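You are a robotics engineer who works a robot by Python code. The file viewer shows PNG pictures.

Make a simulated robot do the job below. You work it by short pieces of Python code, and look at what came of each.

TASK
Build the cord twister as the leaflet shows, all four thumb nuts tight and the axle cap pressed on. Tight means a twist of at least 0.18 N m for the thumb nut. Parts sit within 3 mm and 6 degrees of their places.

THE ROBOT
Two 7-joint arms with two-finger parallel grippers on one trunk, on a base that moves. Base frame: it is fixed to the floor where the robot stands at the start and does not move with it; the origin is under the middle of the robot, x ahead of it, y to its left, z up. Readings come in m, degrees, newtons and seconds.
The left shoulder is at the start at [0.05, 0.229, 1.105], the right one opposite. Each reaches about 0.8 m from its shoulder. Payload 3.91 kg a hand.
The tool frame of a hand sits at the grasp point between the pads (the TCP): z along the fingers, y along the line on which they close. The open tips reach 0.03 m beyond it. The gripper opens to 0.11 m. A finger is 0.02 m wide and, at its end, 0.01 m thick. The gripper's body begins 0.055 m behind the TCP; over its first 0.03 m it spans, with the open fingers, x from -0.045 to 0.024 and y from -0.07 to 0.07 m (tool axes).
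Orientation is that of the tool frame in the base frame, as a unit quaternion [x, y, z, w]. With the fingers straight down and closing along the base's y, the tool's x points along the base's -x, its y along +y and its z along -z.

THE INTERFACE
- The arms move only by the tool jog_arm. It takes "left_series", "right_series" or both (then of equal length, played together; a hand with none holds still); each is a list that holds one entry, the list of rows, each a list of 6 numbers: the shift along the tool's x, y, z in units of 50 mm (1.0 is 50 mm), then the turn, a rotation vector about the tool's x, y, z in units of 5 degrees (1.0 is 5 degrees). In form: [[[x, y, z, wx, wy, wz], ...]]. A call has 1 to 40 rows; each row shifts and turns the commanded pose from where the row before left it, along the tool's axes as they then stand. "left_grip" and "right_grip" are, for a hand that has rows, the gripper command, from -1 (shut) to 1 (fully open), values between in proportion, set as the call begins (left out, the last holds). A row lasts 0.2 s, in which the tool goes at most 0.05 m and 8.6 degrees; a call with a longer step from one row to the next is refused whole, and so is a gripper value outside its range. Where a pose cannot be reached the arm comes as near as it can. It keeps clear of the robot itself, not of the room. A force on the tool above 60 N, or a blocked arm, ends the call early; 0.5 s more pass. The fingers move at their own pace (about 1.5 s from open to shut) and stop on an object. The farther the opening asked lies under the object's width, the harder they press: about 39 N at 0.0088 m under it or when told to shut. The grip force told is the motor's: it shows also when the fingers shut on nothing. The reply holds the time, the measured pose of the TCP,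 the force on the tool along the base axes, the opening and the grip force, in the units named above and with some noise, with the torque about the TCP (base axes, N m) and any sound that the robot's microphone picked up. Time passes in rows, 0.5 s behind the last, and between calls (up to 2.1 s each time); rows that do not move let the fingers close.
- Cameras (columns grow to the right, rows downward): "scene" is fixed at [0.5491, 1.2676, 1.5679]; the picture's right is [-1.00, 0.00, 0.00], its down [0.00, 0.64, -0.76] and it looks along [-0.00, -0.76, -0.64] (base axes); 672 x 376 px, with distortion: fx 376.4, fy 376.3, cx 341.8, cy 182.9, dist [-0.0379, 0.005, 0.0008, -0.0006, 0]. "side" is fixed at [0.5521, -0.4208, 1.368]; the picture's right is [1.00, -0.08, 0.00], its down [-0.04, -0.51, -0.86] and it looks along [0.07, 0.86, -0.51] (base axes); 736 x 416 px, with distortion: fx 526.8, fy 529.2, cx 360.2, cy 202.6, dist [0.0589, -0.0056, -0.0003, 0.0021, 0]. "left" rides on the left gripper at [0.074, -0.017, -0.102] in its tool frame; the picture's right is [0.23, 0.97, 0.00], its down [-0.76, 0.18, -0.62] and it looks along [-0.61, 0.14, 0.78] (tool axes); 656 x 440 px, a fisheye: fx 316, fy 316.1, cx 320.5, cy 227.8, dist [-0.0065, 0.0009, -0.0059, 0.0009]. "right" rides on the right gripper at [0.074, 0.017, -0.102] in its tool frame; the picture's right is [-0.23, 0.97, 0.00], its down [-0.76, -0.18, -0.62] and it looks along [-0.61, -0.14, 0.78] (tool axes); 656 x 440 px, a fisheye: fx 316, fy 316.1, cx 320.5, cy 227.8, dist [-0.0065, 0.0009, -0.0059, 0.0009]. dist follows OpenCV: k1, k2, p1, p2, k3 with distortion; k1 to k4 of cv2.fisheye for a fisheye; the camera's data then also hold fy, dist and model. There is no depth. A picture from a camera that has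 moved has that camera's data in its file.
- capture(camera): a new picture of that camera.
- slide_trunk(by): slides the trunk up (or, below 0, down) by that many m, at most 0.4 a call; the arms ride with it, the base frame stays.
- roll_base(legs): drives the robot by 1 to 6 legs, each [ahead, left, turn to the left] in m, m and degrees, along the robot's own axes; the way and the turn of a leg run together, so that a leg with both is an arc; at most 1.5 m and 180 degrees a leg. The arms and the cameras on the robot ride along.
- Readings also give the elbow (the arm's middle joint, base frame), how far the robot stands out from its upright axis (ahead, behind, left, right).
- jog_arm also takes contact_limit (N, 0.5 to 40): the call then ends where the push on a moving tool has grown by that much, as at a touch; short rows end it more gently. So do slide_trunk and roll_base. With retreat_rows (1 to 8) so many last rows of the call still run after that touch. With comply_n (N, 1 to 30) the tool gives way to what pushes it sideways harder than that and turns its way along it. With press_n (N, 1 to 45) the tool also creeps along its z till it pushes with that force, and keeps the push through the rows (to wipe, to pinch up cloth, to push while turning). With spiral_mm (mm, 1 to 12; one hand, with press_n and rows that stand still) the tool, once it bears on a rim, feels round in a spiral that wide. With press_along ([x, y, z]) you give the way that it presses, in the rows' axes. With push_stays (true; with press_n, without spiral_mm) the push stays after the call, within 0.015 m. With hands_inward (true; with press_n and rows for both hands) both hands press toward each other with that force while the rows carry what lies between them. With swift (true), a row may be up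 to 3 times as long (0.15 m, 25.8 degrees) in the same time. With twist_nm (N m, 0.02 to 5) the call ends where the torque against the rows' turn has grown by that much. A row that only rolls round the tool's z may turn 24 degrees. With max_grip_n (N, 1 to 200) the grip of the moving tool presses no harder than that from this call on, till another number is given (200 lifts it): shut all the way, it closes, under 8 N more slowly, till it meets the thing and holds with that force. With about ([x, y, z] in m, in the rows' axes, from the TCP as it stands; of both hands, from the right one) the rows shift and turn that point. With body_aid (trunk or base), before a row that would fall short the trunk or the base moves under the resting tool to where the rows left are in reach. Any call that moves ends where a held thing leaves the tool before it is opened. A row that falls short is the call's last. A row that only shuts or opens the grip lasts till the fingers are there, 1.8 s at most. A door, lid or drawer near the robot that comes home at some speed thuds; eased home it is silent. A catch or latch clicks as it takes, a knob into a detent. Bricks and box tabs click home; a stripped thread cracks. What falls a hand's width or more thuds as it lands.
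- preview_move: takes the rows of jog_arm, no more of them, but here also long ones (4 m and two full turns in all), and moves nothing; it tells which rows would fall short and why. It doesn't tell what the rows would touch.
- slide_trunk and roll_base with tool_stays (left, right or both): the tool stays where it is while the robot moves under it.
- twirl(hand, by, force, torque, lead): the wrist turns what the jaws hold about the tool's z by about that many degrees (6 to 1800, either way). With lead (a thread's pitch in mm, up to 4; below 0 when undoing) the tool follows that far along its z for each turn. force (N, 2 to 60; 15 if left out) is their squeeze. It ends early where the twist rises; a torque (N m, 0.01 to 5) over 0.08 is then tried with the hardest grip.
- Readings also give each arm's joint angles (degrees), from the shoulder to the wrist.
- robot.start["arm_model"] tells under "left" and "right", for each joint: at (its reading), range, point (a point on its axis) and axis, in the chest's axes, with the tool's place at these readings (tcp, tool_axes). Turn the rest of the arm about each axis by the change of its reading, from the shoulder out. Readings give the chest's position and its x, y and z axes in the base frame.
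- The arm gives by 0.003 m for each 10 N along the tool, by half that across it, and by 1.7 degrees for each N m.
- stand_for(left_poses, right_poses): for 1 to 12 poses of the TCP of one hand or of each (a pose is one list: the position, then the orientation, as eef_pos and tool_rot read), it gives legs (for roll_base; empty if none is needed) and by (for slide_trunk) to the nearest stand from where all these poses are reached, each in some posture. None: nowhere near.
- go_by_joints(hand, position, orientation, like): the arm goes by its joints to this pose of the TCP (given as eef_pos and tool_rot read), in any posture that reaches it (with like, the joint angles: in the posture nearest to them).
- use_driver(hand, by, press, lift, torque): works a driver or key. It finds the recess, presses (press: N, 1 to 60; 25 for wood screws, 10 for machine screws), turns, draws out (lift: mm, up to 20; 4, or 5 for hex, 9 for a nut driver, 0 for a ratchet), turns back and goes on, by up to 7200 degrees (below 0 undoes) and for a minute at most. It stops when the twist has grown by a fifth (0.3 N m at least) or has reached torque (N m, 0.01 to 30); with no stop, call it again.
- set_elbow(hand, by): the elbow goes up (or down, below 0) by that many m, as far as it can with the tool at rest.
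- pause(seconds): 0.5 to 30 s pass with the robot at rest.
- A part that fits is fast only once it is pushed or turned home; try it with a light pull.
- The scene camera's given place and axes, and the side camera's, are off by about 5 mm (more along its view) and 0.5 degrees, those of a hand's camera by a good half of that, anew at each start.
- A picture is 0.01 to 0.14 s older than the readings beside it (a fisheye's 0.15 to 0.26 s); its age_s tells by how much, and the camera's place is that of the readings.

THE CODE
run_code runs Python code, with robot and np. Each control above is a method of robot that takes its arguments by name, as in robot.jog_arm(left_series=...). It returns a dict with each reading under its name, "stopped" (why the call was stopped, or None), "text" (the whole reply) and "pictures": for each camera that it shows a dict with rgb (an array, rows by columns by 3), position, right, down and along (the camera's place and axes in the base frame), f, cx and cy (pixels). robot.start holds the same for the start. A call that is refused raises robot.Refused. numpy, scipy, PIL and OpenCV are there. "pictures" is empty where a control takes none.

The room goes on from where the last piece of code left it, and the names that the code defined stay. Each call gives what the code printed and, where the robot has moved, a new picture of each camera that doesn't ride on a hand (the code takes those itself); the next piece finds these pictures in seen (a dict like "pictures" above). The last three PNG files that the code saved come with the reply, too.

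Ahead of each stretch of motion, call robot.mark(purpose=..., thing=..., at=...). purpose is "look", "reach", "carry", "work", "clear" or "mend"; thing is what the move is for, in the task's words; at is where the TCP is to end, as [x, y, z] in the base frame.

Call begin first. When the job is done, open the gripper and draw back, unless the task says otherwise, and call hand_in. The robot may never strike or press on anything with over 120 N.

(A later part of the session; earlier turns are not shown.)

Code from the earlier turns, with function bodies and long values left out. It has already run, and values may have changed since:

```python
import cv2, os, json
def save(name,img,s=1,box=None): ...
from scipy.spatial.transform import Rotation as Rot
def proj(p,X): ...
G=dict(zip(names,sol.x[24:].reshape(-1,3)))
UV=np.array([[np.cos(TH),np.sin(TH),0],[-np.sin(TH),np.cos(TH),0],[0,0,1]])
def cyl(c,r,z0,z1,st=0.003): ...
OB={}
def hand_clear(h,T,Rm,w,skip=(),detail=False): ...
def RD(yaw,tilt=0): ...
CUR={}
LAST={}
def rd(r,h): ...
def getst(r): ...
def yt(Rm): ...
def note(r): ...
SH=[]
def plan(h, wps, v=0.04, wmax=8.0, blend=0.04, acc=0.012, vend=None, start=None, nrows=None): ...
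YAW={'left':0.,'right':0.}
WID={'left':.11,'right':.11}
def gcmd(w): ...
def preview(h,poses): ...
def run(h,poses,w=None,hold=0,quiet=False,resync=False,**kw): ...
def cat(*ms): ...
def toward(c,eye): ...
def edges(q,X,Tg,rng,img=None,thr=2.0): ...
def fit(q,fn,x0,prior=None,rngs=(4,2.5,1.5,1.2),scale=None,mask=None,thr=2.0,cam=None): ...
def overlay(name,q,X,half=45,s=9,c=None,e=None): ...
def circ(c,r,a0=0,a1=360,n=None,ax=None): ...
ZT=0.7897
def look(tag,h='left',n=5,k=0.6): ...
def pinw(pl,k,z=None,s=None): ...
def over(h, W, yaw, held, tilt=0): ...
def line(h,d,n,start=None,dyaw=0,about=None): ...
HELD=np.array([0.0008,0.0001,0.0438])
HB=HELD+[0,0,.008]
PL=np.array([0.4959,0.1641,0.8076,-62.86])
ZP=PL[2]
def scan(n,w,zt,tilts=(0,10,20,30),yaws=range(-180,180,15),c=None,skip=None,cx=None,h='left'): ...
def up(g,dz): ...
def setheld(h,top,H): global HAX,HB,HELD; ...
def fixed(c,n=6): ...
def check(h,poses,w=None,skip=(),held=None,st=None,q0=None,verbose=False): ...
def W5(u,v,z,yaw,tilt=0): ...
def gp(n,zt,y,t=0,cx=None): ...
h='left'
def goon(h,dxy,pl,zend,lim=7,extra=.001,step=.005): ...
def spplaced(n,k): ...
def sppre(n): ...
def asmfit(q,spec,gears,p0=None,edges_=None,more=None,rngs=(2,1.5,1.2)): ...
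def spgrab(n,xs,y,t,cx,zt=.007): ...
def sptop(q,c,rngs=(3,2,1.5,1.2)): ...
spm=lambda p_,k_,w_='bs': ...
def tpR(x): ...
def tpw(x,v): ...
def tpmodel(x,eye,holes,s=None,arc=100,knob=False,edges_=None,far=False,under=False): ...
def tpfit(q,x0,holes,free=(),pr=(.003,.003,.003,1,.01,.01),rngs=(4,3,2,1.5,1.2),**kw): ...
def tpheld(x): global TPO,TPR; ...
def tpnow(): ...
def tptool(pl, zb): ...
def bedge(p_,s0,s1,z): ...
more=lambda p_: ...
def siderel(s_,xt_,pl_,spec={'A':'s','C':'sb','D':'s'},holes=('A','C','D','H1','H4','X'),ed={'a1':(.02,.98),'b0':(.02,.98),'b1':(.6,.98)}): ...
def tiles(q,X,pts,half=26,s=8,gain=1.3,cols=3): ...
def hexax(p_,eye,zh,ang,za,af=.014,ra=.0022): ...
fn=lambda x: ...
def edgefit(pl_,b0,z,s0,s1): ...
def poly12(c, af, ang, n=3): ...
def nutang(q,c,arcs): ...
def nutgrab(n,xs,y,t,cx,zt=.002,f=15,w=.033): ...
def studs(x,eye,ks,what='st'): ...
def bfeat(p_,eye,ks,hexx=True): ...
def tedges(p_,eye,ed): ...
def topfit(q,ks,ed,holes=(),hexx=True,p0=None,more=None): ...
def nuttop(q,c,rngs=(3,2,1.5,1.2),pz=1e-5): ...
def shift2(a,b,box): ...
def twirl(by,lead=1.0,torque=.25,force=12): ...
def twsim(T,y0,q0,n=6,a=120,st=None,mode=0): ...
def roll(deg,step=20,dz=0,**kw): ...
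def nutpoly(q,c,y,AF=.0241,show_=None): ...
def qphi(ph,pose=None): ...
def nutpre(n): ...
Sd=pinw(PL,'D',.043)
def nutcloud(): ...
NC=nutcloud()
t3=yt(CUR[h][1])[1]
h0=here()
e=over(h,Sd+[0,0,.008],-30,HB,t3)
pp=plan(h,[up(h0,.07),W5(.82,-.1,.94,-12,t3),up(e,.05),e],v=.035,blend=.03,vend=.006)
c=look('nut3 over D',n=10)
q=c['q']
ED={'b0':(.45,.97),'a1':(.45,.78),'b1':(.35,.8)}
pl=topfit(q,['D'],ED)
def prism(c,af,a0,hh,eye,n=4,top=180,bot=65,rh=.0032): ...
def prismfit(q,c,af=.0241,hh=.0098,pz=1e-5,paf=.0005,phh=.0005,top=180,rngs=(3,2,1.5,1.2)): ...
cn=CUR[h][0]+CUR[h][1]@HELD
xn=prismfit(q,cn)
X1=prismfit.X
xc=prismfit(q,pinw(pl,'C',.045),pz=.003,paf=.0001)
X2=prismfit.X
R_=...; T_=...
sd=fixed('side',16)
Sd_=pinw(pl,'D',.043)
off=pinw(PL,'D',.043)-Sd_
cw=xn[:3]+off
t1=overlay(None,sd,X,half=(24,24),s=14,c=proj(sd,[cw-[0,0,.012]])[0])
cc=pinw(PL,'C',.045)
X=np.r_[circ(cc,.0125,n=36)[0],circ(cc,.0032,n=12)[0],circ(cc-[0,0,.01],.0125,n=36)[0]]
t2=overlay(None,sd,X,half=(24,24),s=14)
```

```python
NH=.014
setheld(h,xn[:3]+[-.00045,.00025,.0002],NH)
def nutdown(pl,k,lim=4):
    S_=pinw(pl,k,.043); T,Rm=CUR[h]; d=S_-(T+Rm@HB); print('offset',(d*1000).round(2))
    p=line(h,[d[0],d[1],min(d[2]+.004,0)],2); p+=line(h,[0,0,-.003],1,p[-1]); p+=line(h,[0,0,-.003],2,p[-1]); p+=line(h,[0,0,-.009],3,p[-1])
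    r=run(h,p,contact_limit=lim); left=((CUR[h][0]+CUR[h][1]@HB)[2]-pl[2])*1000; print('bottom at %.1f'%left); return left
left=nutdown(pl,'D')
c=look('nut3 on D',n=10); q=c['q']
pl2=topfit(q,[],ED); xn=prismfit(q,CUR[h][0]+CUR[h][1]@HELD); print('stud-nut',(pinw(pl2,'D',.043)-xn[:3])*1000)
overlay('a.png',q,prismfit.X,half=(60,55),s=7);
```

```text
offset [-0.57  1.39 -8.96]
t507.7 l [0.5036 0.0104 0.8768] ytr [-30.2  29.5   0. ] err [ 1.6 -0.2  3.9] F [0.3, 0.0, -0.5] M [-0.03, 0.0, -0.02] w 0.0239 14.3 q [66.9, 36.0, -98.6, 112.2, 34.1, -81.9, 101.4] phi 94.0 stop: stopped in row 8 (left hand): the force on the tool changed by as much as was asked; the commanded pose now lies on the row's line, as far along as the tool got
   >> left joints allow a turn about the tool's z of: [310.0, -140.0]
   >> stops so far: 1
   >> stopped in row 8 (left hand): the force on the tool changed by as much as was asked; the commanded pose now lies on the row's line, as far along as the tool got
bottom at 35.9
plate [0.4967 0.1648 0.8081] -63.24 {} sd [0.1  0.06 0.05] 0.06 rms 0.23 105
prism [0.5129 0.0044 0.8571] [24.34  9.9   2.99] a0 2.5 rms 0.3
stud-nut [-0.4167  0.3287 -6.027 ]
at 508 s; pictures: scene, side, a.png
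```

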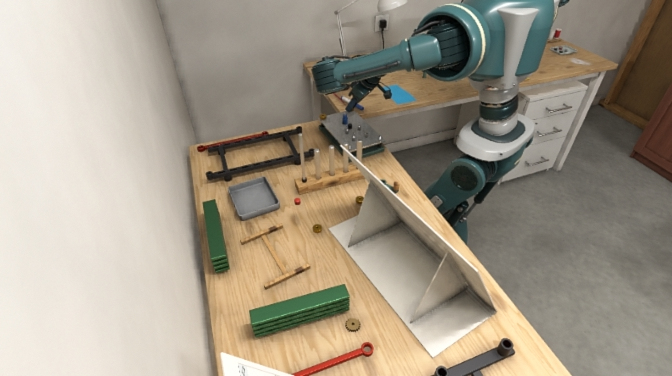

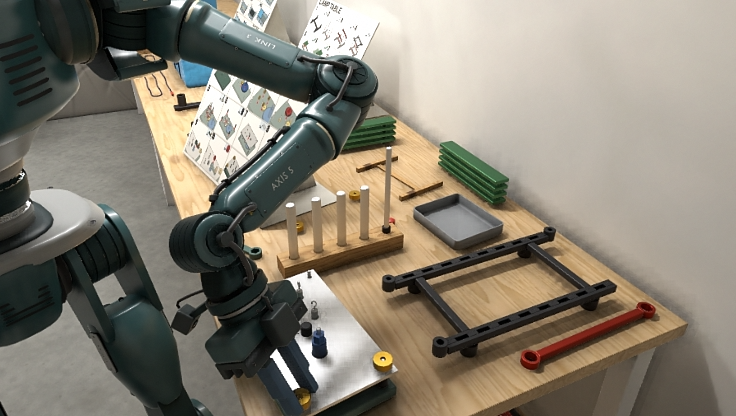

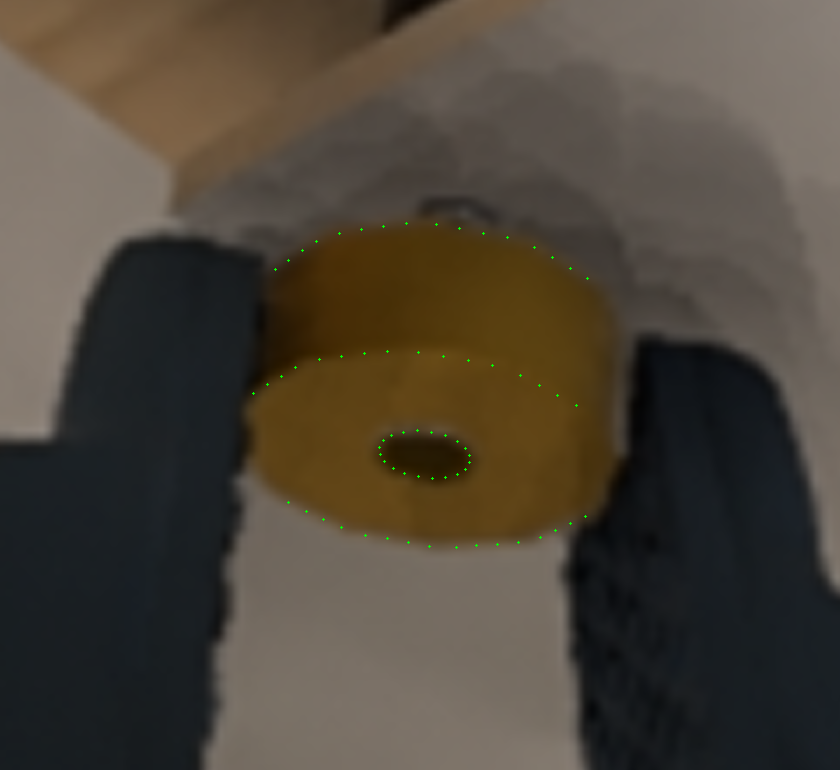

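```python
Sd_=(pinw(pl2,'D',0)+xn[:3])/2; zp=(pl2[2]+pl[2])/2; print(Sd_,zp,CUR[h][0])
T0,R0c=CUR[h]; y0,t0,_=yt(R0c); Np=np.r_[Sd_[:2],zp+.049]; hn0=R0c.T@(Np-T0); print(hn0*1000)
def upright(y1,z1=.0675,n=8):
    hn1=np.array([0,0,z1-.049]); ps=[]; rv=Rot.from_matrix(RD(y0,t0).T@R0c).as_rotvec()
    for i in range(1,n+1):
        s=i/n; s=s*s*(3-2*s)*.5+s*.5; y=YAW[h]+(y1-YAW[h])*s; R_=RD(y,t0*(1-s))@Rot.from_rotvec(rv*(1-s)).as_matrix(); ps.append((Np-R_@(hn0*(1-s)+hn1*s),R_,y))
    return ps
pp=upright(20,n=9)
print([round(min((p[0]+p[1]@[x,0,.03])[2]-zp for x in (-.01,.01))*1000,1) for p in pp])
q1=check(h,pp,.034,skip=('top','pinD'),verbose=True); preview(h,pp)
ps=[(pp[-1][0],RD(20-d),20-d) for d in np.arange(22.5,271,22.5)]
check(h,ps,.034,skip=('top','pinD'),q0=q1,verbose=True)
```

```text
[0.5126 0.0046 0.8326] 0.8075671830669655 [0.5034 0.0099 0.8769]
[ 0.7334  0.0166 22.9727]
[np.float64(38.2), np.float64(38.0), np.float64(37.8), np.float64(37.7), np.float64(37.5), np.float64(37.5), np.float64(37.4), np.float64(37.5), np.float64(37.5)]
rows 9 hand [('blue', (40, 0))] arm 92 mm @8 joint 6 margin 27 @4 short 0.1 maxstep 5 end q [ 61.  34. -79.  94.  66. -86. 125.]
[[ 67.  35. -97. 111.  37. -83. 103. 103.]
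 [ 66.  34. -95. 108.  41. -85. 105. 106.]
 [ 66.  33. -93. 106.  46. -86. 108. 108.]
 [ 65.  32. -90. 103.  51. -88. 110. 108.]
 [ 64.  32. -87. 100.  55. -88. 114. 107.]
 [ 64.  32. -85.  98.  59. -88. 117. 104.]
 [ 63.  33. -82.  96.  62. -87. 120. 100.]
 [ 62.  33. -81.  95.  64. -87. 123.  96.]
 [ 61.  34. -79.  94.  66. -86. 125.  93.]]
preview: every row is in reach
rows 12 hand [('blue', (41, 0))] arm 96 mm @0 joint 6 margin 31 @0 short 0.0 maxstep 22 end q [  78.   34. -103.   94.   78.  -72. -141.]
[[  63.   34.  -82.   94.   67.  -84.  103.   97.]
 [  64.   34.  -84.   94.   68.  -83.   81.  101.]
 [  66.   35.  -87.   94.   70.  -81.   59.  106.]
 [  68.   35.  -89.   94.   71.  -80.   37.  111.]
 [  69.   35.  -91.   94.   72.  -79.   15.  115.]
 [  71.   35.  -93.   94.   73.  -78.   -7.  120.]
 [  72.   35.  -95.   94.   74.  -77.  -30.  125.]
 [  74.   34.  -97.   94.   75.  -76.  -52.  129.]
 [  75.   34.  -98.   94.   76.  -74.  -74.  134.]
 [  76.   34. -100.   94.   77.  -73.  -96.  138.]
 [  77.   34. -101.   94.   77.  -73. -118.  142.]
 [  78.   34. -103.   94.   78.  -72. -141.  146.]]
at 508 s; pictures: scene, side
```

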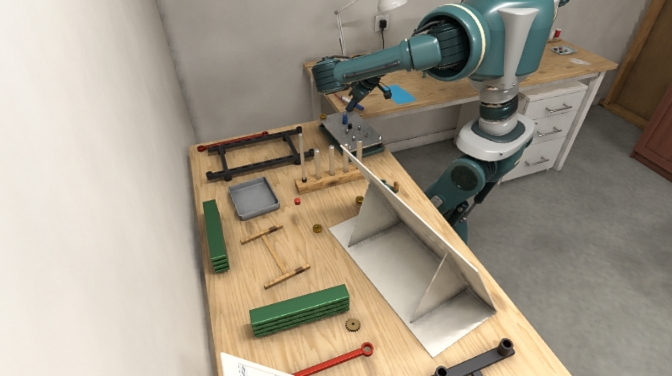

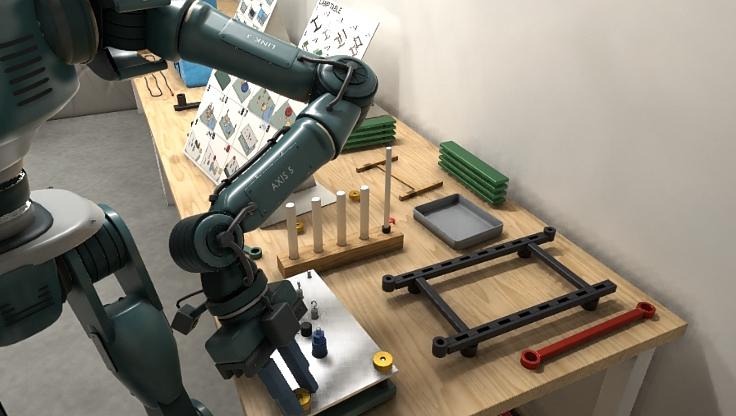

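```python
pp=upright(28,n=9); P0_=(*CUR[h],YAW[h])
robot.mark(purpose='work',thing='thumb nut',at=[float(v) for v in pp[-1][0]])
r=run(h,[P0_]*2+pp,w=.034,hold=2)
c=look('nut3 upright',n=10); q=c['q']; save('b.png',q['rgb'])
T_,R_=CUR[h]; xn=prismfit(q,Np); print('nut in tool',R_.T@(xn[:3]-T_)*1000)
overlay('a.png',q,prismfit.X,half=(60,55),s=7);
```

```text
Traceback (most recent call last):
  File "code218", line 3, in <module>
    r=run(h,[P0_]*2+pp,w=.034,hold=2)
  File "code22", line 46, in run
    r=note(robot.jog_arm(**a,**kw)); CUR[h]=(ch[-1][0].copy(),ch[-1][1].copy()); YAW[h]=ch[-1][2]
           ~~~~~~~~~~~~~^^^^^^^^^^
Refused: row 6 steps farther than a row can; nothing moved
at 508 s; pictures: scene, side
```

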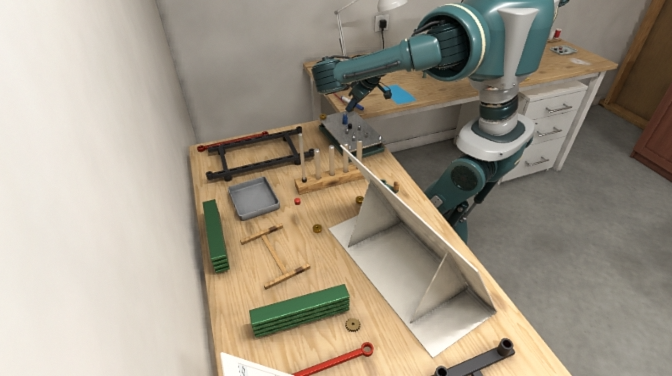

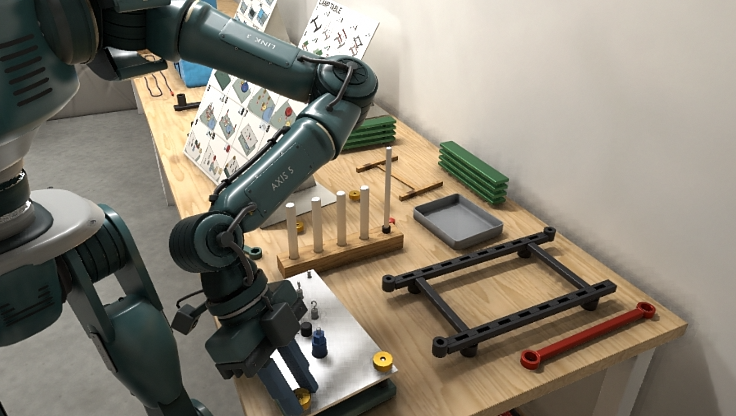

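```python
pp=upright(28,n=11)
r=run(h,[P0_]*2+pp,w=.034,hold=2)
c=look('nut3 upright',n=10); q=c['q']; save('b.png',q['rgb'])
T_,R_=CUR[h]; xn=prismfit(q,Np); print('nut in tool',R_.T@(xn[:3]-T_)*1000)
overlay('a.png',q,prismfit.X,half=(60,55),s=7);
```

```text
t511.1 l [0.5124 0.004  0.8724] ytr [28.5  0.1 -0. ] err [-0.2 -0.6 -2.7] F [0.8, 0.3, -0.4] M [-0.01, 0.0, 0.0] w 0.034 0.1 q [58.9, 33.6, -76.4, 94.4, 64.1, -87.6, 132.2] phi 106.0 stop: None
   >> left joints allow a turn about the tool's z of: [310.0, -40.0]
   >> stops so far: 1
prism [0.5125 0.0048 0.8566] [24.71 10.27  3.28] a0 2.5 rms 0.222
nut in tool [ 0.0412  0.164  17.5067]
at 511 s; pictures: scene, side, b.png, a.png
```

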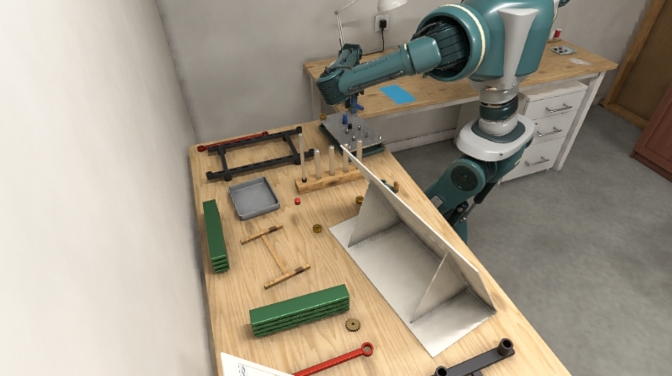

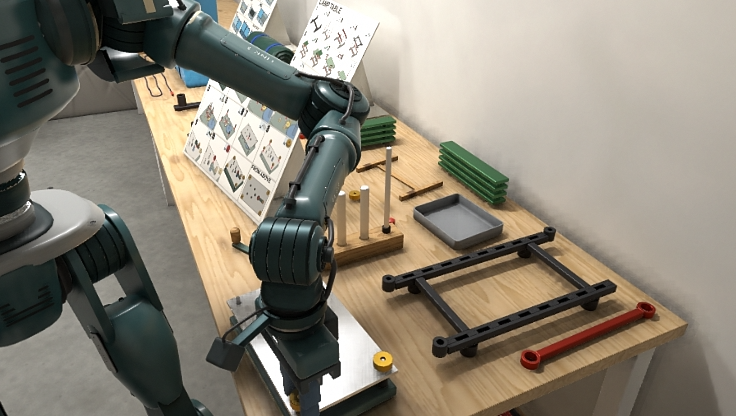

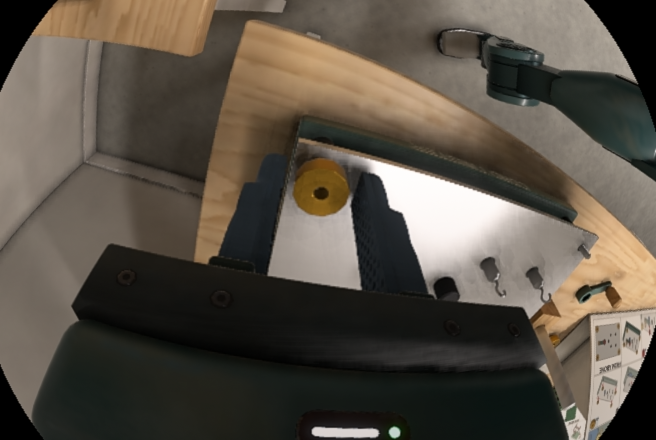

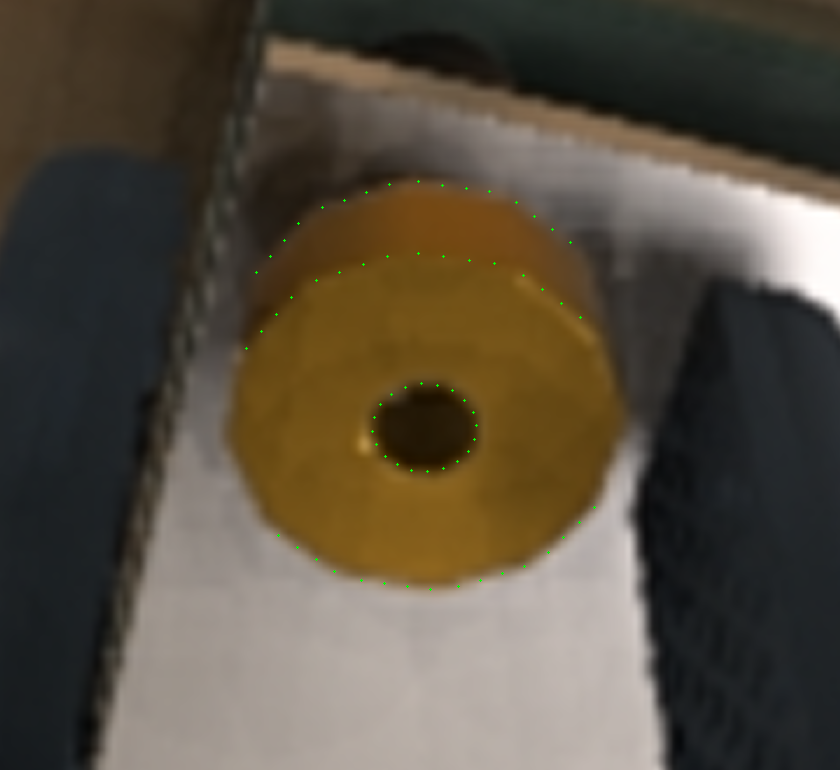

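```python
def sync(r):
    CUR[h]=rd(r,h); y=yt(CUR[h][1])[0]; YAW[h]=y+360*np.round((r[h+'_joint angles'][6]-95-y)/360); WID[h]=r[h+'_gripper_width']
def brief(r): print('t%.1f'%r['clock'],r['left_eef_pos'],'yaw %.1f'%YAW[h],'F',r['left_contact_force'],'M',r['left_moment'],'w',r['left_gripper_width'],r['left_gripper_force'],'q7',r['left_joint angles'][6],'elb z',r['left_elbow'][2],r['stopped'], [l for l in r['text'].split('\n') if 'sound' in l or 'hear' in l])
def steps(deg):
    a=abs(deg); n=int(np.ceil((a-24)/23.5)); st=[12]+[(a-24)/n]*n+[12] if a>36 else [a/2]*2
    return [np.sign(deg)*s for s in st]
def fwd(deg=270,f=15,tw=.12,dz=.0004):
    rows=[[0,0,0,0,0,0],[0,0,0,0,0,0],[0,0,dz/.05,0,0,0]]+[[0,0,0,0,0,s/5] for s in steps(deg)]
    r=note(robot.jog_arm(left_series=[rows],left_grip=-1,max_grip_n=f,twist_nm=tw)); sync(r); brief(r); return r
def back(deg=270,w=.033):
    rows=[[0]*6]*2+[[0,0,0,0,0,s/5] for s in steps(-deg)]
    r=note(robot.jog_arm(left_series=[rows],left_grip=gcmd(w))); sync(r); brief(r); return r
sdA=fixed('side',8)
r=fwd()
if not r['stopped']:
    r=back(); c=look('nut3 s1',n=8); x_=prismfit(c['q'],np.r_[Np[:2],Np[2]-.00075]); 
    r=fwd()
sd=fixed('side',8)
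for nm,bx in {'C':(370,348,398,376),'A':(222,290,250,325)}.items(): print(nm,shift2(sdA,sd,bx))
c=look('nut3 s2',n=8); overlay('a.png',c['q'],np.array([Np]),half=(60,55),s=7,c=(320,185));
```

```text
t515.0 [0.5125, 0.004, 0.874] yaw -241.8 F [0.2, 1.7, 0.7] M [-0.01, -0.01, -0.01] w 0.0248 15.4 q7 -132.6 elb z 1.1612 None []
t518.6 [0.5118, 0.0027, 0.8742] yaw 28.5 F [-0.4, -1.2, 0.1] M [-0.01, 0.0, 0.02] w 0.0326 0.0 q7 132.6 elb z 1.0872 None []
prism [0.5118 0.0036 0.8558] [24.5  10.06  3.21] a0 5.0 rms 0.226
t522.9 [0.5117, 0.0045, 0.8736] yaw -241.6 F [-1.9, -0.8, -0.4] M [0.0, 0.1, 0.04] w 0.0248 14.7 q7 -132.6 elb z 1.1576 None []
C (array([ 0.42, -0.13], dtype=float32), 0.874)
A (array([-0.24,  0.1 ], dtype=float32), 0.617)
at 523 s; pictures: scene, side, a.png
```

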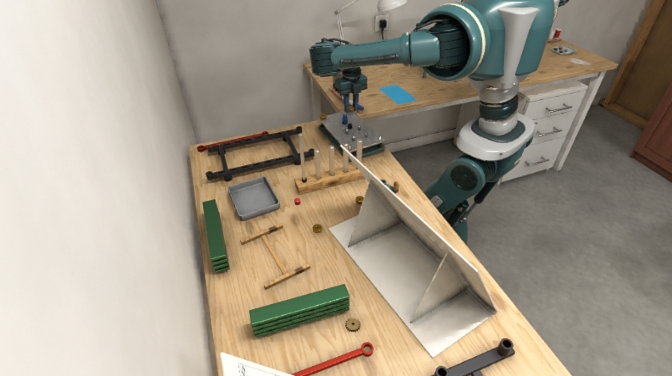

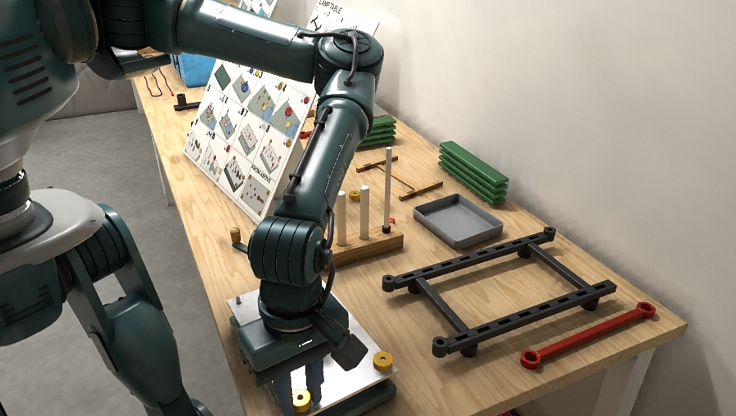

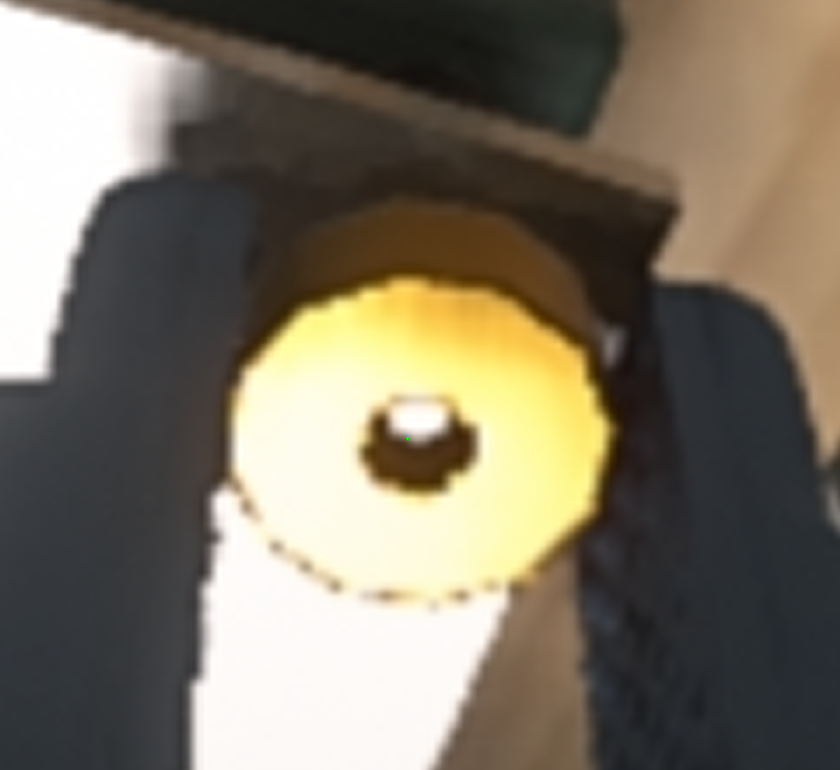

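```python
tot=540
for i in range(4):
    back(); y_=YAW[h]; r=fwd(); tot+=y_-YAW[h]; print('total',round(tot))
    if r['stopped']: break
c=look('nut3 s6',n=8); overlay('a.png',c['q'],np.array([Np]),half=(60,55),s=7,c=(320,185));
sd=fixed('side',8); save('b.png',np.hstack([overlay(None,s_,np.array([pinw(PL,'C',.045),pinw(PL,'A',.043)]),c=(320,345),half=(100,70),s=4) for s_ in (sdA,sd)]))
```

```text
t526.5 [0.5117, 0.0046, 0.8739] yaw 28.5 F [0.0, 0.0, -0.6] M [0.01, -0.01, 0.02] w 0.0326 0.1 q7 132.7 elb z 1.0933 None []
t530.8 [0.5116, 0.0046, 0.8731] yaw -241.8 F [1.5, 0.5, -0.4] M [-0.05, 0.05, -0.01] w 0.0248 13.0 q7 -132.5 elb z 1.157 None []
total 810
t534.5 [0.5118, 0.0045, 0.8736] yaw 28.3 F [0.1, 0.6, -0.2] M [-0.02, 0.04, 0.03] w 0.0331 0.1 q7 132.9 elb z 1.0927 None []
t538.8 [0.512, 0.0049, 0.8721] yaw -241.8 F [-3.0, -1.7, -0.1] M [0.0, 0.0, 0.02] w 0.0249 13.1 q7 -132.8 elb z 1.1591 None []
total 1081
t542.4 [0.5118, 0.0053, 0.8726] yaw 28.2 F [-0.2, -0.4, 0.3] M [0.0, 0.02, 0.01] w 0.0328 0.1 q7 132.8 elb z 1.0899 None []
t546.6 [0.5119, 0.0049, 0.8717] yaw -241.8 F [-0.5, 0.7, 0.3] M [0.04, -0.01, 0.03] w 0.0247 13.1 q7 -132.6 elb z 1.1604 None []
total 1351
t550.3 [0.5119, 0.005, 0.8733] yaw 28.5 F [0.3, 1.2, 1.0] M [-0.01, 0.0, 0.0] w 0.0327 0.1 q7 132.8 elb z 1.0893 None []
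t553.5 [0.5124, 0.0039, 0.8725] yaw -97.7 F [0.6, -0.4, -0.3] M [-0.02, -0.06, -0.15] w 0.0233 14.6 q7 9.4 elb z 1.1278 stopped in row 10 (left hand): the torque grew by the amount asked; the commanded pose is now the measured one []
total 1477
at 554 s; pictures: scene, side, a.png, b.png
```

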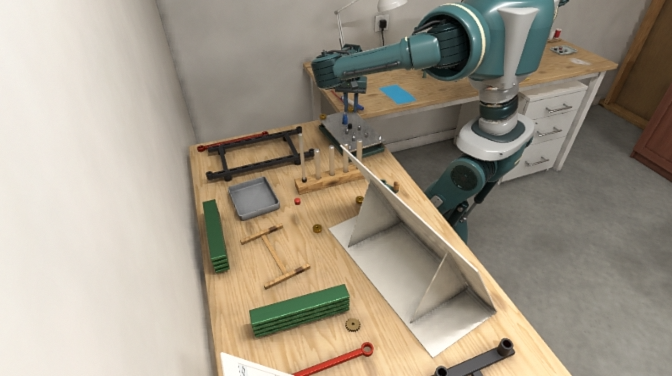

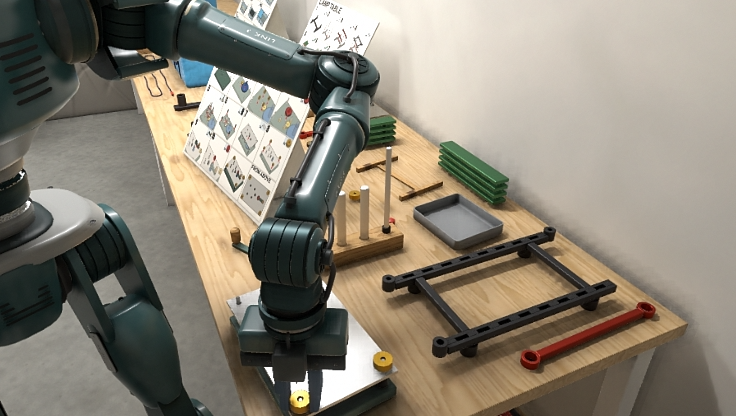

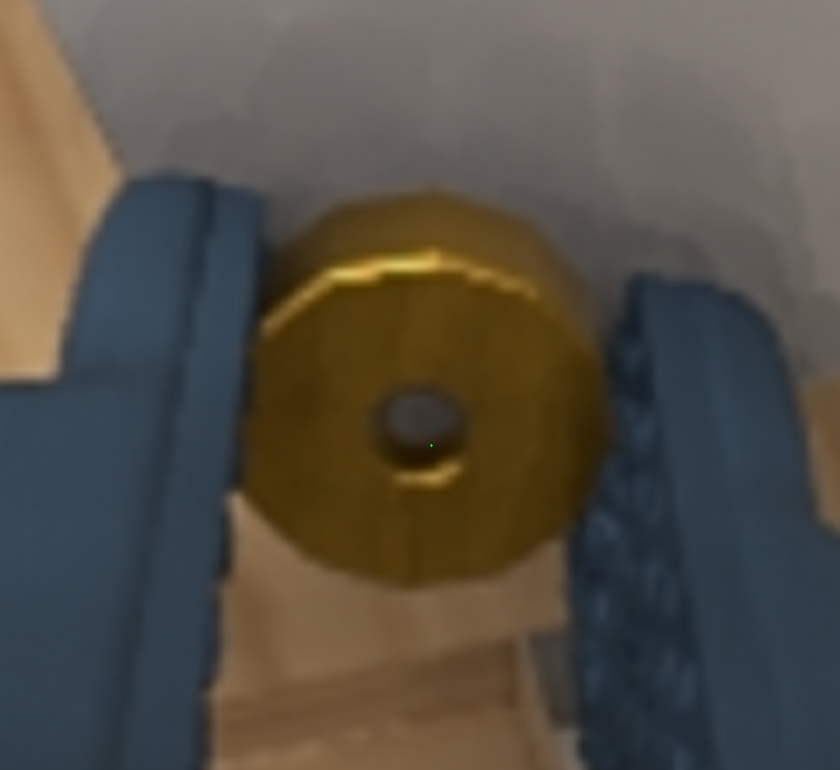

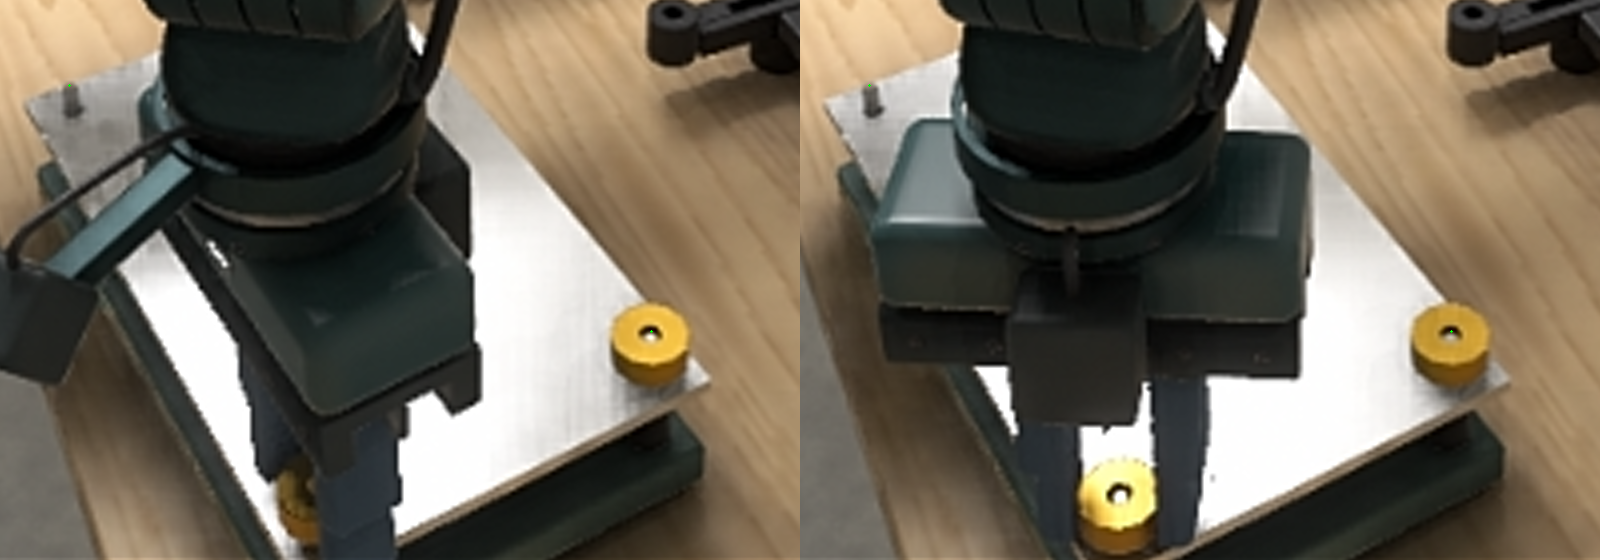

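```python
def snug(target=.26,f=35,maxn=8):
    r=note(robot.jog_arm(left_series=[[[0]*6,[0,0,0,0,0,.1],[0,0,0,0,0,.1],[0]*6,[0]*6]],left_grip=-1,max_grip_n=f)); sync(r); brief(r)
    m=r['left_moment'][2]; gain=.25
    for i in range(maxn):
        if m>=target-.015: break
        d=float(np.clip((target+.02-m)/gain,.4,6))
        r=note(robot.jog_arm(left_series=[[[0,0,0,0,0,d/10]]*2+[[0]*6]])); sync(r); print('step %.1f'%d,end=' '); brief(r)
        m2=r['left_moment'][2]; gain=float(np.clip((m2-m)/d,.02,.3)); m=m2
    return m
ang=lambda c:prismfit(c['q'],np.r_[Np[:2],ZP+.045])
x0=ang(c); m=snug()
c=look('nut3 snug',n=8); x1=ang(c); overlay('a.png',c['q'],prismfit.X,half=(60,55),s=7,c=(320,185));
```

```text
prism [0.512  0.0032 0.8526] [24.81  9.19  3.22] a0 15.0 rms 0.167
t554.7 [0.5124, 0.0039, 0.8725] yaw -97.9 F [0.3, -0.2, 0.1] M [0.0, 0.01, 0.21] w 0.023 30.0 q7 9.3 elb z 1.1278 None []
step 0.4 t555.4 [0.5124, 0.0039, 0.8725] yaw -98.4 F [-0.6, 0.7, -0.6] M [0.06, 0.02, 0.18] w 0.023 29.2 q7 8.8 elb z 1.1278 None []
step 5.0 t556.2 [0.5124, 0.0039, 0.8725] yaw -103.5 F [0.0, 0.1, 1.0] M [0.06, -0.04, 0.24] w 0.023 29.5 q7 3.7 elb z 1.1295 None []
step 2.0 t556.9 [0.5124, 0.0039, 0.8725] yaw -105.3 F [-0.7, 0.8, 0.2] M [-0.02, -0.09, 0.29] w 0.023 30.0 q7 2.0 elb z 1.1249 None []
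prism [0.512  0.0035 0.8526] [24.75  9.29  3.26] a0 7.5 rms 0.176
at 557 s; pictures: scene, side, a.png
```

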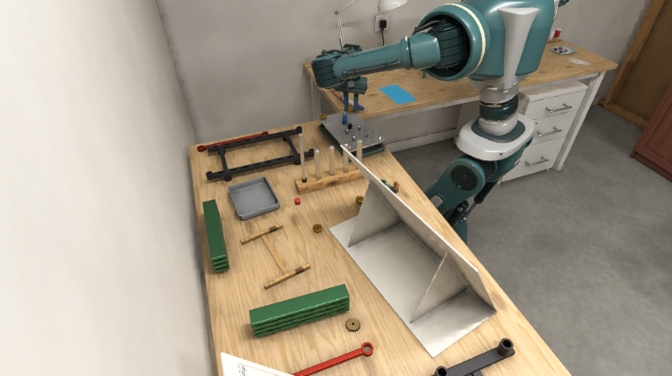

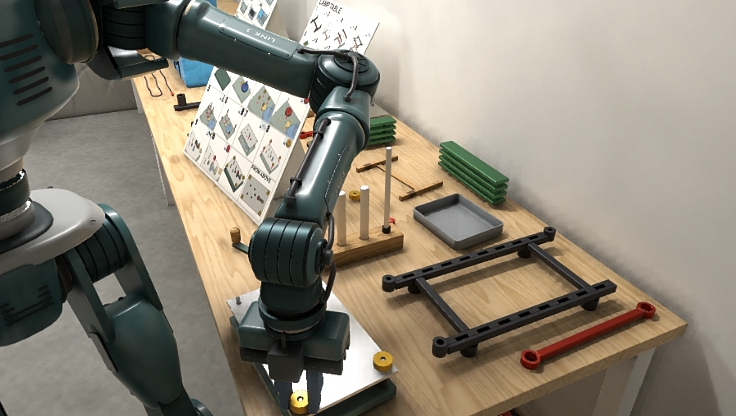

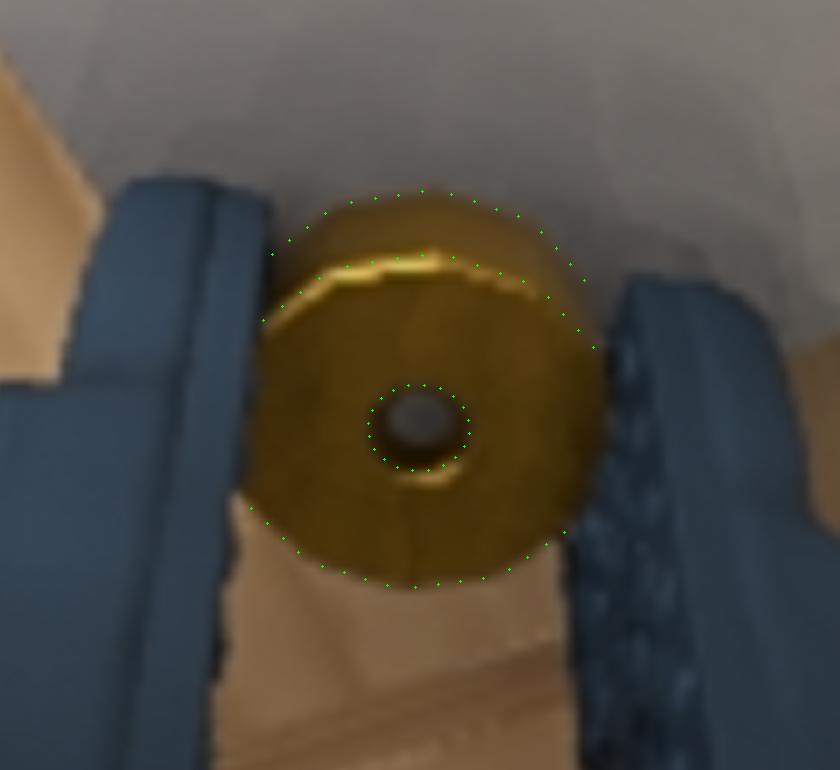

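```python
sd=fixed('side',8)
for nm,bx in {'C':(370,348,398,376),'corner':(375,376,402,402)}.items(): print(nm,shift2(sdA,sd,bx))
OB['nutD']=cyl(pinw(PL,'D',0)[:2],.0125,ZP+.031,ZP+.045)
for k_ in 'AB':
    S_=pinw(PL,k_,.064); print(k_,S_,UV@S_)
    print([ (y,)+tuple(np.round(v*1000).astype(int) if i==0 else v for i,v in enumerate(hand_clear(h,S_,RD(y),.033,('top','pin'+k_),True)[0])) for y in range(-270,91,15)])
for n_ in ('nut2','nut1'):
    scan(n_,.034,ZT+.002,tilts=(-20,-15,-10,-5,0,5,10,15,20),yaws=range(-180,180,15),cx=0)
```

```text
C (array([ 0.35, -0.03], dtype=float32), 0.916)
corner (array([ 0.48, -0.22], dtype=float32), 0.981)
A [0.4169 0.191  0.8716] [0.4579 0.0257 0.8716]
[(-270, np.int64(8), 'g4'), (-255, np.int64(13), 'g4'), (-240, np.int64(21), 'g4'), (-225, np.int64(28), 'g4'), (-210, np.int64(32), 'g4'), (-195, np.int64(34), 'g4'), (-180, np.int64(30), 'g4'), (-165, np.int64(24), 'g4'), (-150, np.int64(16), 'g4'), (-135, np.int64(10), 'g4'), (-120, np.int64(9), 'g4'), (-105, np.int64(10), 'g4'), (-90, np.int64(8), 'g4'), (-75, np.int64(13), 'g4'), (-60, np.int64(21), 'g4'), (-45, np.int64(28), 'g4'), (-30, np.int64(32), 'g4'), (-15, np.int64(34), 'g4'), (0, np.int64(30), 'g4'), (15, np.int64(24), 'g4'), (30, np.int64(16), 'g4'), (45, np.int64(10), 'g4'), (60, np.int64(9), 'g4'), (75, np.int64(10), 'g4'), (90, np.int64(8), 'g4')]
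B [0.5201 0.244  0.8716] [0.5733 0.0373 0.8716]
[(-270, np.int64(29), 'rod1'), (-255, np.int64(25), 'g3'), (-240, np.int64(18), 'g3'), (-225, np.int64(10), 'g3'), (-210, np.int64(9), 'g3'), (-195, np.int64(10), 'g3'), (-180, np.int64(8), 'g3'), (-165, np.int64(11), 'g3'), (-150, np.int64(19), 'g3'), (-135, np.int64(19), 'rod1'), (-120, np.int64(25), 'rod1'), (-105, np.int64(36), 'g3'), (-90, np.int64(31), 'g3'), (-75, np.int64(25), 'g3'), (-60, np.int64(18), 'g3'), (-45, np.int64(10), 'g3'), (-30, np.int64(9), 'g3'), (-15, np.int64(10), 'g3'), (0, np.int64(8), 'g3'), (15, np.int64(11), 'g3'), (30, np.int64(19), 'g3'), (45, np.int64(19), 'rod1'), (60, np.int64(25), 'rod1'), (75, np.int64(29), 'rod1'), (90, np.int64(29), 'rod1')]
nut2      -180 -165 -150 -135 -120 -105  -90  -75  -60  -45  -30  -15    0   15   30   45   60   75   90  105  120  135  150  165
  tilt -20  -21  -28  -29  -16    2   21   38   46   43   46   48   59   64   60   53   46   43   46   50   51   36   19    3  -10
  tilt -15  -10  -15  -16   -9    2   16   30   43   45   47   43   37   38   58   55   48   45   46   50   46   33   20    8   -2
  tilt -10    1   -1   -2    1    8   16   25   34   42   40   40   31   27   33   34   43   46   46   48   40   31   22   14    7
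  tilt -5   15   13   13   14   17   21   25   29   34   31   31   26   19   23   25   38   44   41   38   34   30   25   21   18
  tilt  0   30   30   30   30   30   30   30   30   30   25   19   21   13   14   17   30   30   30   30   30   30   30   30   30
  tilt  5   71   66   59   52   44   41   38   34   30   23    7   11    7    6    9   14   17   21   25   29   34   38   41   44
  tilt 10   68   64   57   50   46   46   48   40   31   22   -4   -1    1   -1   -2    1    8   16   25   34   42   49   56   64
  tilt 15   66   62   55   48   45   46   50   46   33   20   -8   -7  -10  -15  -16   -9    2   16   24   29   45   47   54   61
  tilt 20   64   60   53   46   43   46   50   51   36   19   -8  -11  -21  -28  -29  -16    2   21   14   18   41   46   52   59
nut1      -180 -165 -150 -135 -120 -105  -90  -75  -60  -45  -30  -15    0   15   30   45   60   75   90  105  120  135  150  165
  tilt -20   -9   -5    1   -1   -3    0    1   12   15   13   18   26   20   11   -3  -22  -42  -44  -31  -24  -15  -15  -15  -10
  tilt -15  -10   -8   -4   -3  -12  -11   -4    5   18   24   27   19   13    1   -7  -18  -29  -30  -22  -20  -12  -13  -14  -13
  tilt -10  -10   -8   -6   -2  -13  -16   -9    0   14   24   16   12    2   -5   -8  -12  -13  -12  -10  -12  -12   -9  -11  -14
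  tilt -5   -9   -8   -6   -6   -5  -12  -15   -4   12   13    6    3   -5   -7   -8  -12   -9   -3  -10  -10  -10   -9   -4  -12
  tilt  0   -9   -8   -8   -7   -6   -8  -16   -8    7    1    3   -4   -9   -8   -8   -7   -4    0   -3   -2    0   -3    0   -4
  tilt  5   -5   -7   -8  -12   -9  -10  -11  -13   -4   -3   -4  -12   -9   -8   -6   -6    1   -3   -5  -10   -4    0    2    3
  tilt 10    2   -5   -8  -12  -13  -12  -10  -18  -12   -5  -11  -14  -10   -8   -6    0    7  -12   -8  -19  -15   -4    7   11
  tilt 15   13    1   -7  -18  -29  -30  -22  -20  -12  -13  -14  -13  -10   -8   -4    4   15  -14  -10  -18  -19   -7   -3   16
  tilt 20   20   11   -3  -22  -42  -44  -31  -24  -15  -15  -15  -10   -9   -5    1   11   16  -14  -10  -15  -17  -11   -7   17
at 557 s; pictures: none, as the robot has not moved
```

```python
st0=getst(LAST); dzT=.055; st1=(*st0[:3],st0[3]+dzT); print(st0, LAST['trunk travel left (down, up)'])
startp=(CUR[h][0]+[0,0,dzT],CUR[h][1]); SB=pinw(PL,'B',.043); print(UV@G['nut2'],UV@G['nut1'],UV@G['cap'],UV@G['crank'])
def plan2(wps,start,**kw):
    # start=(T,R,yaw) with unwrapped yaw
    sv=CUR[h],YAW[h]; CUR[h]=start[:2]; YAW[h]=start[2]
    try: return plan(h,wps,**kw)
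    finally: CUR[h],YAW[h]=sv
s0=(*startp,YAW[h])
for (y,t) in [(-90,0),(-120,0),(-105,5),(-120,10),(-130,15),(-150,12),(-60,-10),(-30,-15)]:
    g=gp('nut2',.002,y,t,np.sign(t)*min(abs(t)/30,1)*.004)
    for nm,via in (('round',[W5(.86,-.06,.93,(y-105)/2,t/2),W5(.88,.24,.92,y,t)]),('over',[W5(.70,-.02,1.0,(y-105)/2,t/2),W5(.76,.22,1.0,y,t)])):
        pp=plan2(via+[up(g,.06),g],s0,v=.035,blend=.04); print((y,t),nm,end=' '); q1=check(h,pp,.034,skip=('nut2','top','nutD','pinD'),st=st1)
```

```text
(np.float64(0.0942), np.float64(0.2325), np.float64(-45.46185669567693), np.float64(1.2224)) [-0.443, 0.06]
[0.7772 0.3023 0.8035] [0.6245 0.2397 0.8035] [0.7972 0.1752 0.8051] [0.5268 0.1932 0.8011]
(-90, 0) round rows 28 hand [('leaflet', (20, 25)), ('pinX', (27, 3)), ('blue', (45, 4)), ('rod5', (51, 17))] arm 6 mm @27 joint 3 margin 31 @27 short 0.0 maxstep 7 end q [  47.   98. -116.   88.  109.  -22.  -68.]
(-90, 0) over rows 24 hand [('rod5', (-4, 13)), ('leaflet', (17, 20)), ('pinX', (38, 2)), ('blue', (55, 1))] arm 4 mm @23 joint 3 margin 12 @23 short 0.1 maxstep 7 end q [  71.  101. -135.   88.  101.  -27.  -65.]
(-120, 0) round rows 28 hand [('leaflet', (20, 25)), ('pinX', (28, 3)), ('blue', (44, 4)), ('rod5', (56, 16))] arm 6 mm @27 joint 3 margin 30 @27 short 0.0 maxstep 8 end q [  48.   98. -117.   88.  108.  -22.  -98.]
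(-120, 0) over rows 24 hand [('rod5', (-1, 13)), ('leaflet', (16, 18)), ('pinX', (37, 2)), ('blue', (54, 1))] arm 4 mm @23 joint 3 margin 11 @23 short 0.1 maxstep 7 end q [  72.  101. -136.   88.  101.  -27.  -95.]
(-105, 5) round rows 28 hand [('pinX', (27, 3)), ('leaflet', (32, 25)), ('blue', (44, 4)), ('rod5', (54, 17))] arm 16 mm @27 joint 3 margin 27 @27 short 0.0 maxstep 7 end q [  50.   98. -120.   85.  129.  -23. -104.]
(-105, 5) over rows 24 hand [('rod5', (-3, 13)), ('leaflet', (20, 18)), ('pinX', (37, 2)), ('blue', (54, 1))] arm 11 mm @23 joint 3 margin 6 @23 short 0.1 maxstep 8 end q [  79.  102. -141.   85.  115.  -29.  -96.]
(-120, 10) round rows 28 hand [('pinX', (28, 3)), ('blue', (44, 4)), ('rest', (47, 27)), ('leaflet', (55, 25))] arm 27 mm @27 joint 5 margin 19 @27 short 0.0 maxstep 8 end q [  48.   96. -120.   80.  145.  -29. -133.]
(-120, 10) over rows 24 hand [('rod5', (0, 13)), ('leaflet', (25, 17)), ('pinX', (37, 2)), ('rest', (47, 23))] arm 22 mm @23 joint 3 margin 2 @23 short 0.1 maxstep 9 end q [  81.  101. -145.   80.  130.  -34. -124.]
(-130, 15) round rows 28 hand [('pinX', (28, 3)), ('blue', (44, 4)), ('rest', (48, 27)), ('rod5', (66, 16))] arm 38 mm @27 joint 5 margin 10 @27 short 0.0 maxstep 9 end q [  42.   93. -115.   74.  154.  -37. -151.]
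(-130, 15) over rows 24 hand [('rod5', (3, 13)), ('leaflet', (32, 17)), ('pinX', (37, 2)), ('rest', (48, 23))] arm 36 mm @23 joint 3 margin 2 @22 short 0.1 maxstep 10 end q [  77.   96. -145.   74.  145.  -39. -145.]
(-150, 12) round rows 28 hand [('pinX', (28, 3)), ('blue', (44, 4)), ('rest', (58, 27)), ('rod5', (78, 15))] arm 34 mm @27 joint 7 margin 16 @27 short 0.0 maxstep 10 end q [  43.   94. -113.   77.  139.  -36. -156.]
(-150, 12) over rows 24 hand [('rod5', (4, 14)), ('pinX', (37, 2)), ('leaflet', (44, 17)), ('blue', (54, 1))] arm 32 mm @23 joint 3 margin 7 @23 short 0.1 maxstep 9 end q [  74.   96. -140.   77.  131.  -39. -152.]
(-60, -10) round rows 28 hand [('pinX', (27, 3)), ('leaflet', (33, 25)), ('blue', (45, 4)), ('rod5', (56, 17))] arm 9 mm @27 joint 3 margin 35 @27 short 0.0 maxstep 7 end q [  47.   95. -112.   88.   93.  -35.  -22.]
(-60, -10) over rows 24 hand [('rod5', (-5, 13)), ('leaflet', (18, 18)), ('pinX', (38, 2)), ('blue', (55, 1))] arm 7 mm @23 joint 3 margin 21 @23 short 0.1 maxstep 7 end q [  63.   96. -126.   88.   91.  -37.  -22.]
(-30, -15) round rows 28 hand [('leaflet', (24, 24)), ('pinX', (27, 3)), ('blue', (45, 4)), ('rod5', (59, 17))] arm 26 mm @27 joint 6 margin 37 @13 short 0.0 maxstep 8 end q [  45.   92. -108.   81.  108.  -43.   -6.]
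(-30, -15) over rows 24 hand [('rod5', (-5, 13)), ('leaflet', (-3, 18)), ('pinX', (38, 2)), ('blue', (55, 1))] arm 25 mm @23 joint 3 margin 24 @23 short 0.1 maxstep 6 end q [  61.   92. -123.   81.  107.  -44.   -6.]
at 557 s; pictures: none, as the robot has not moved
```

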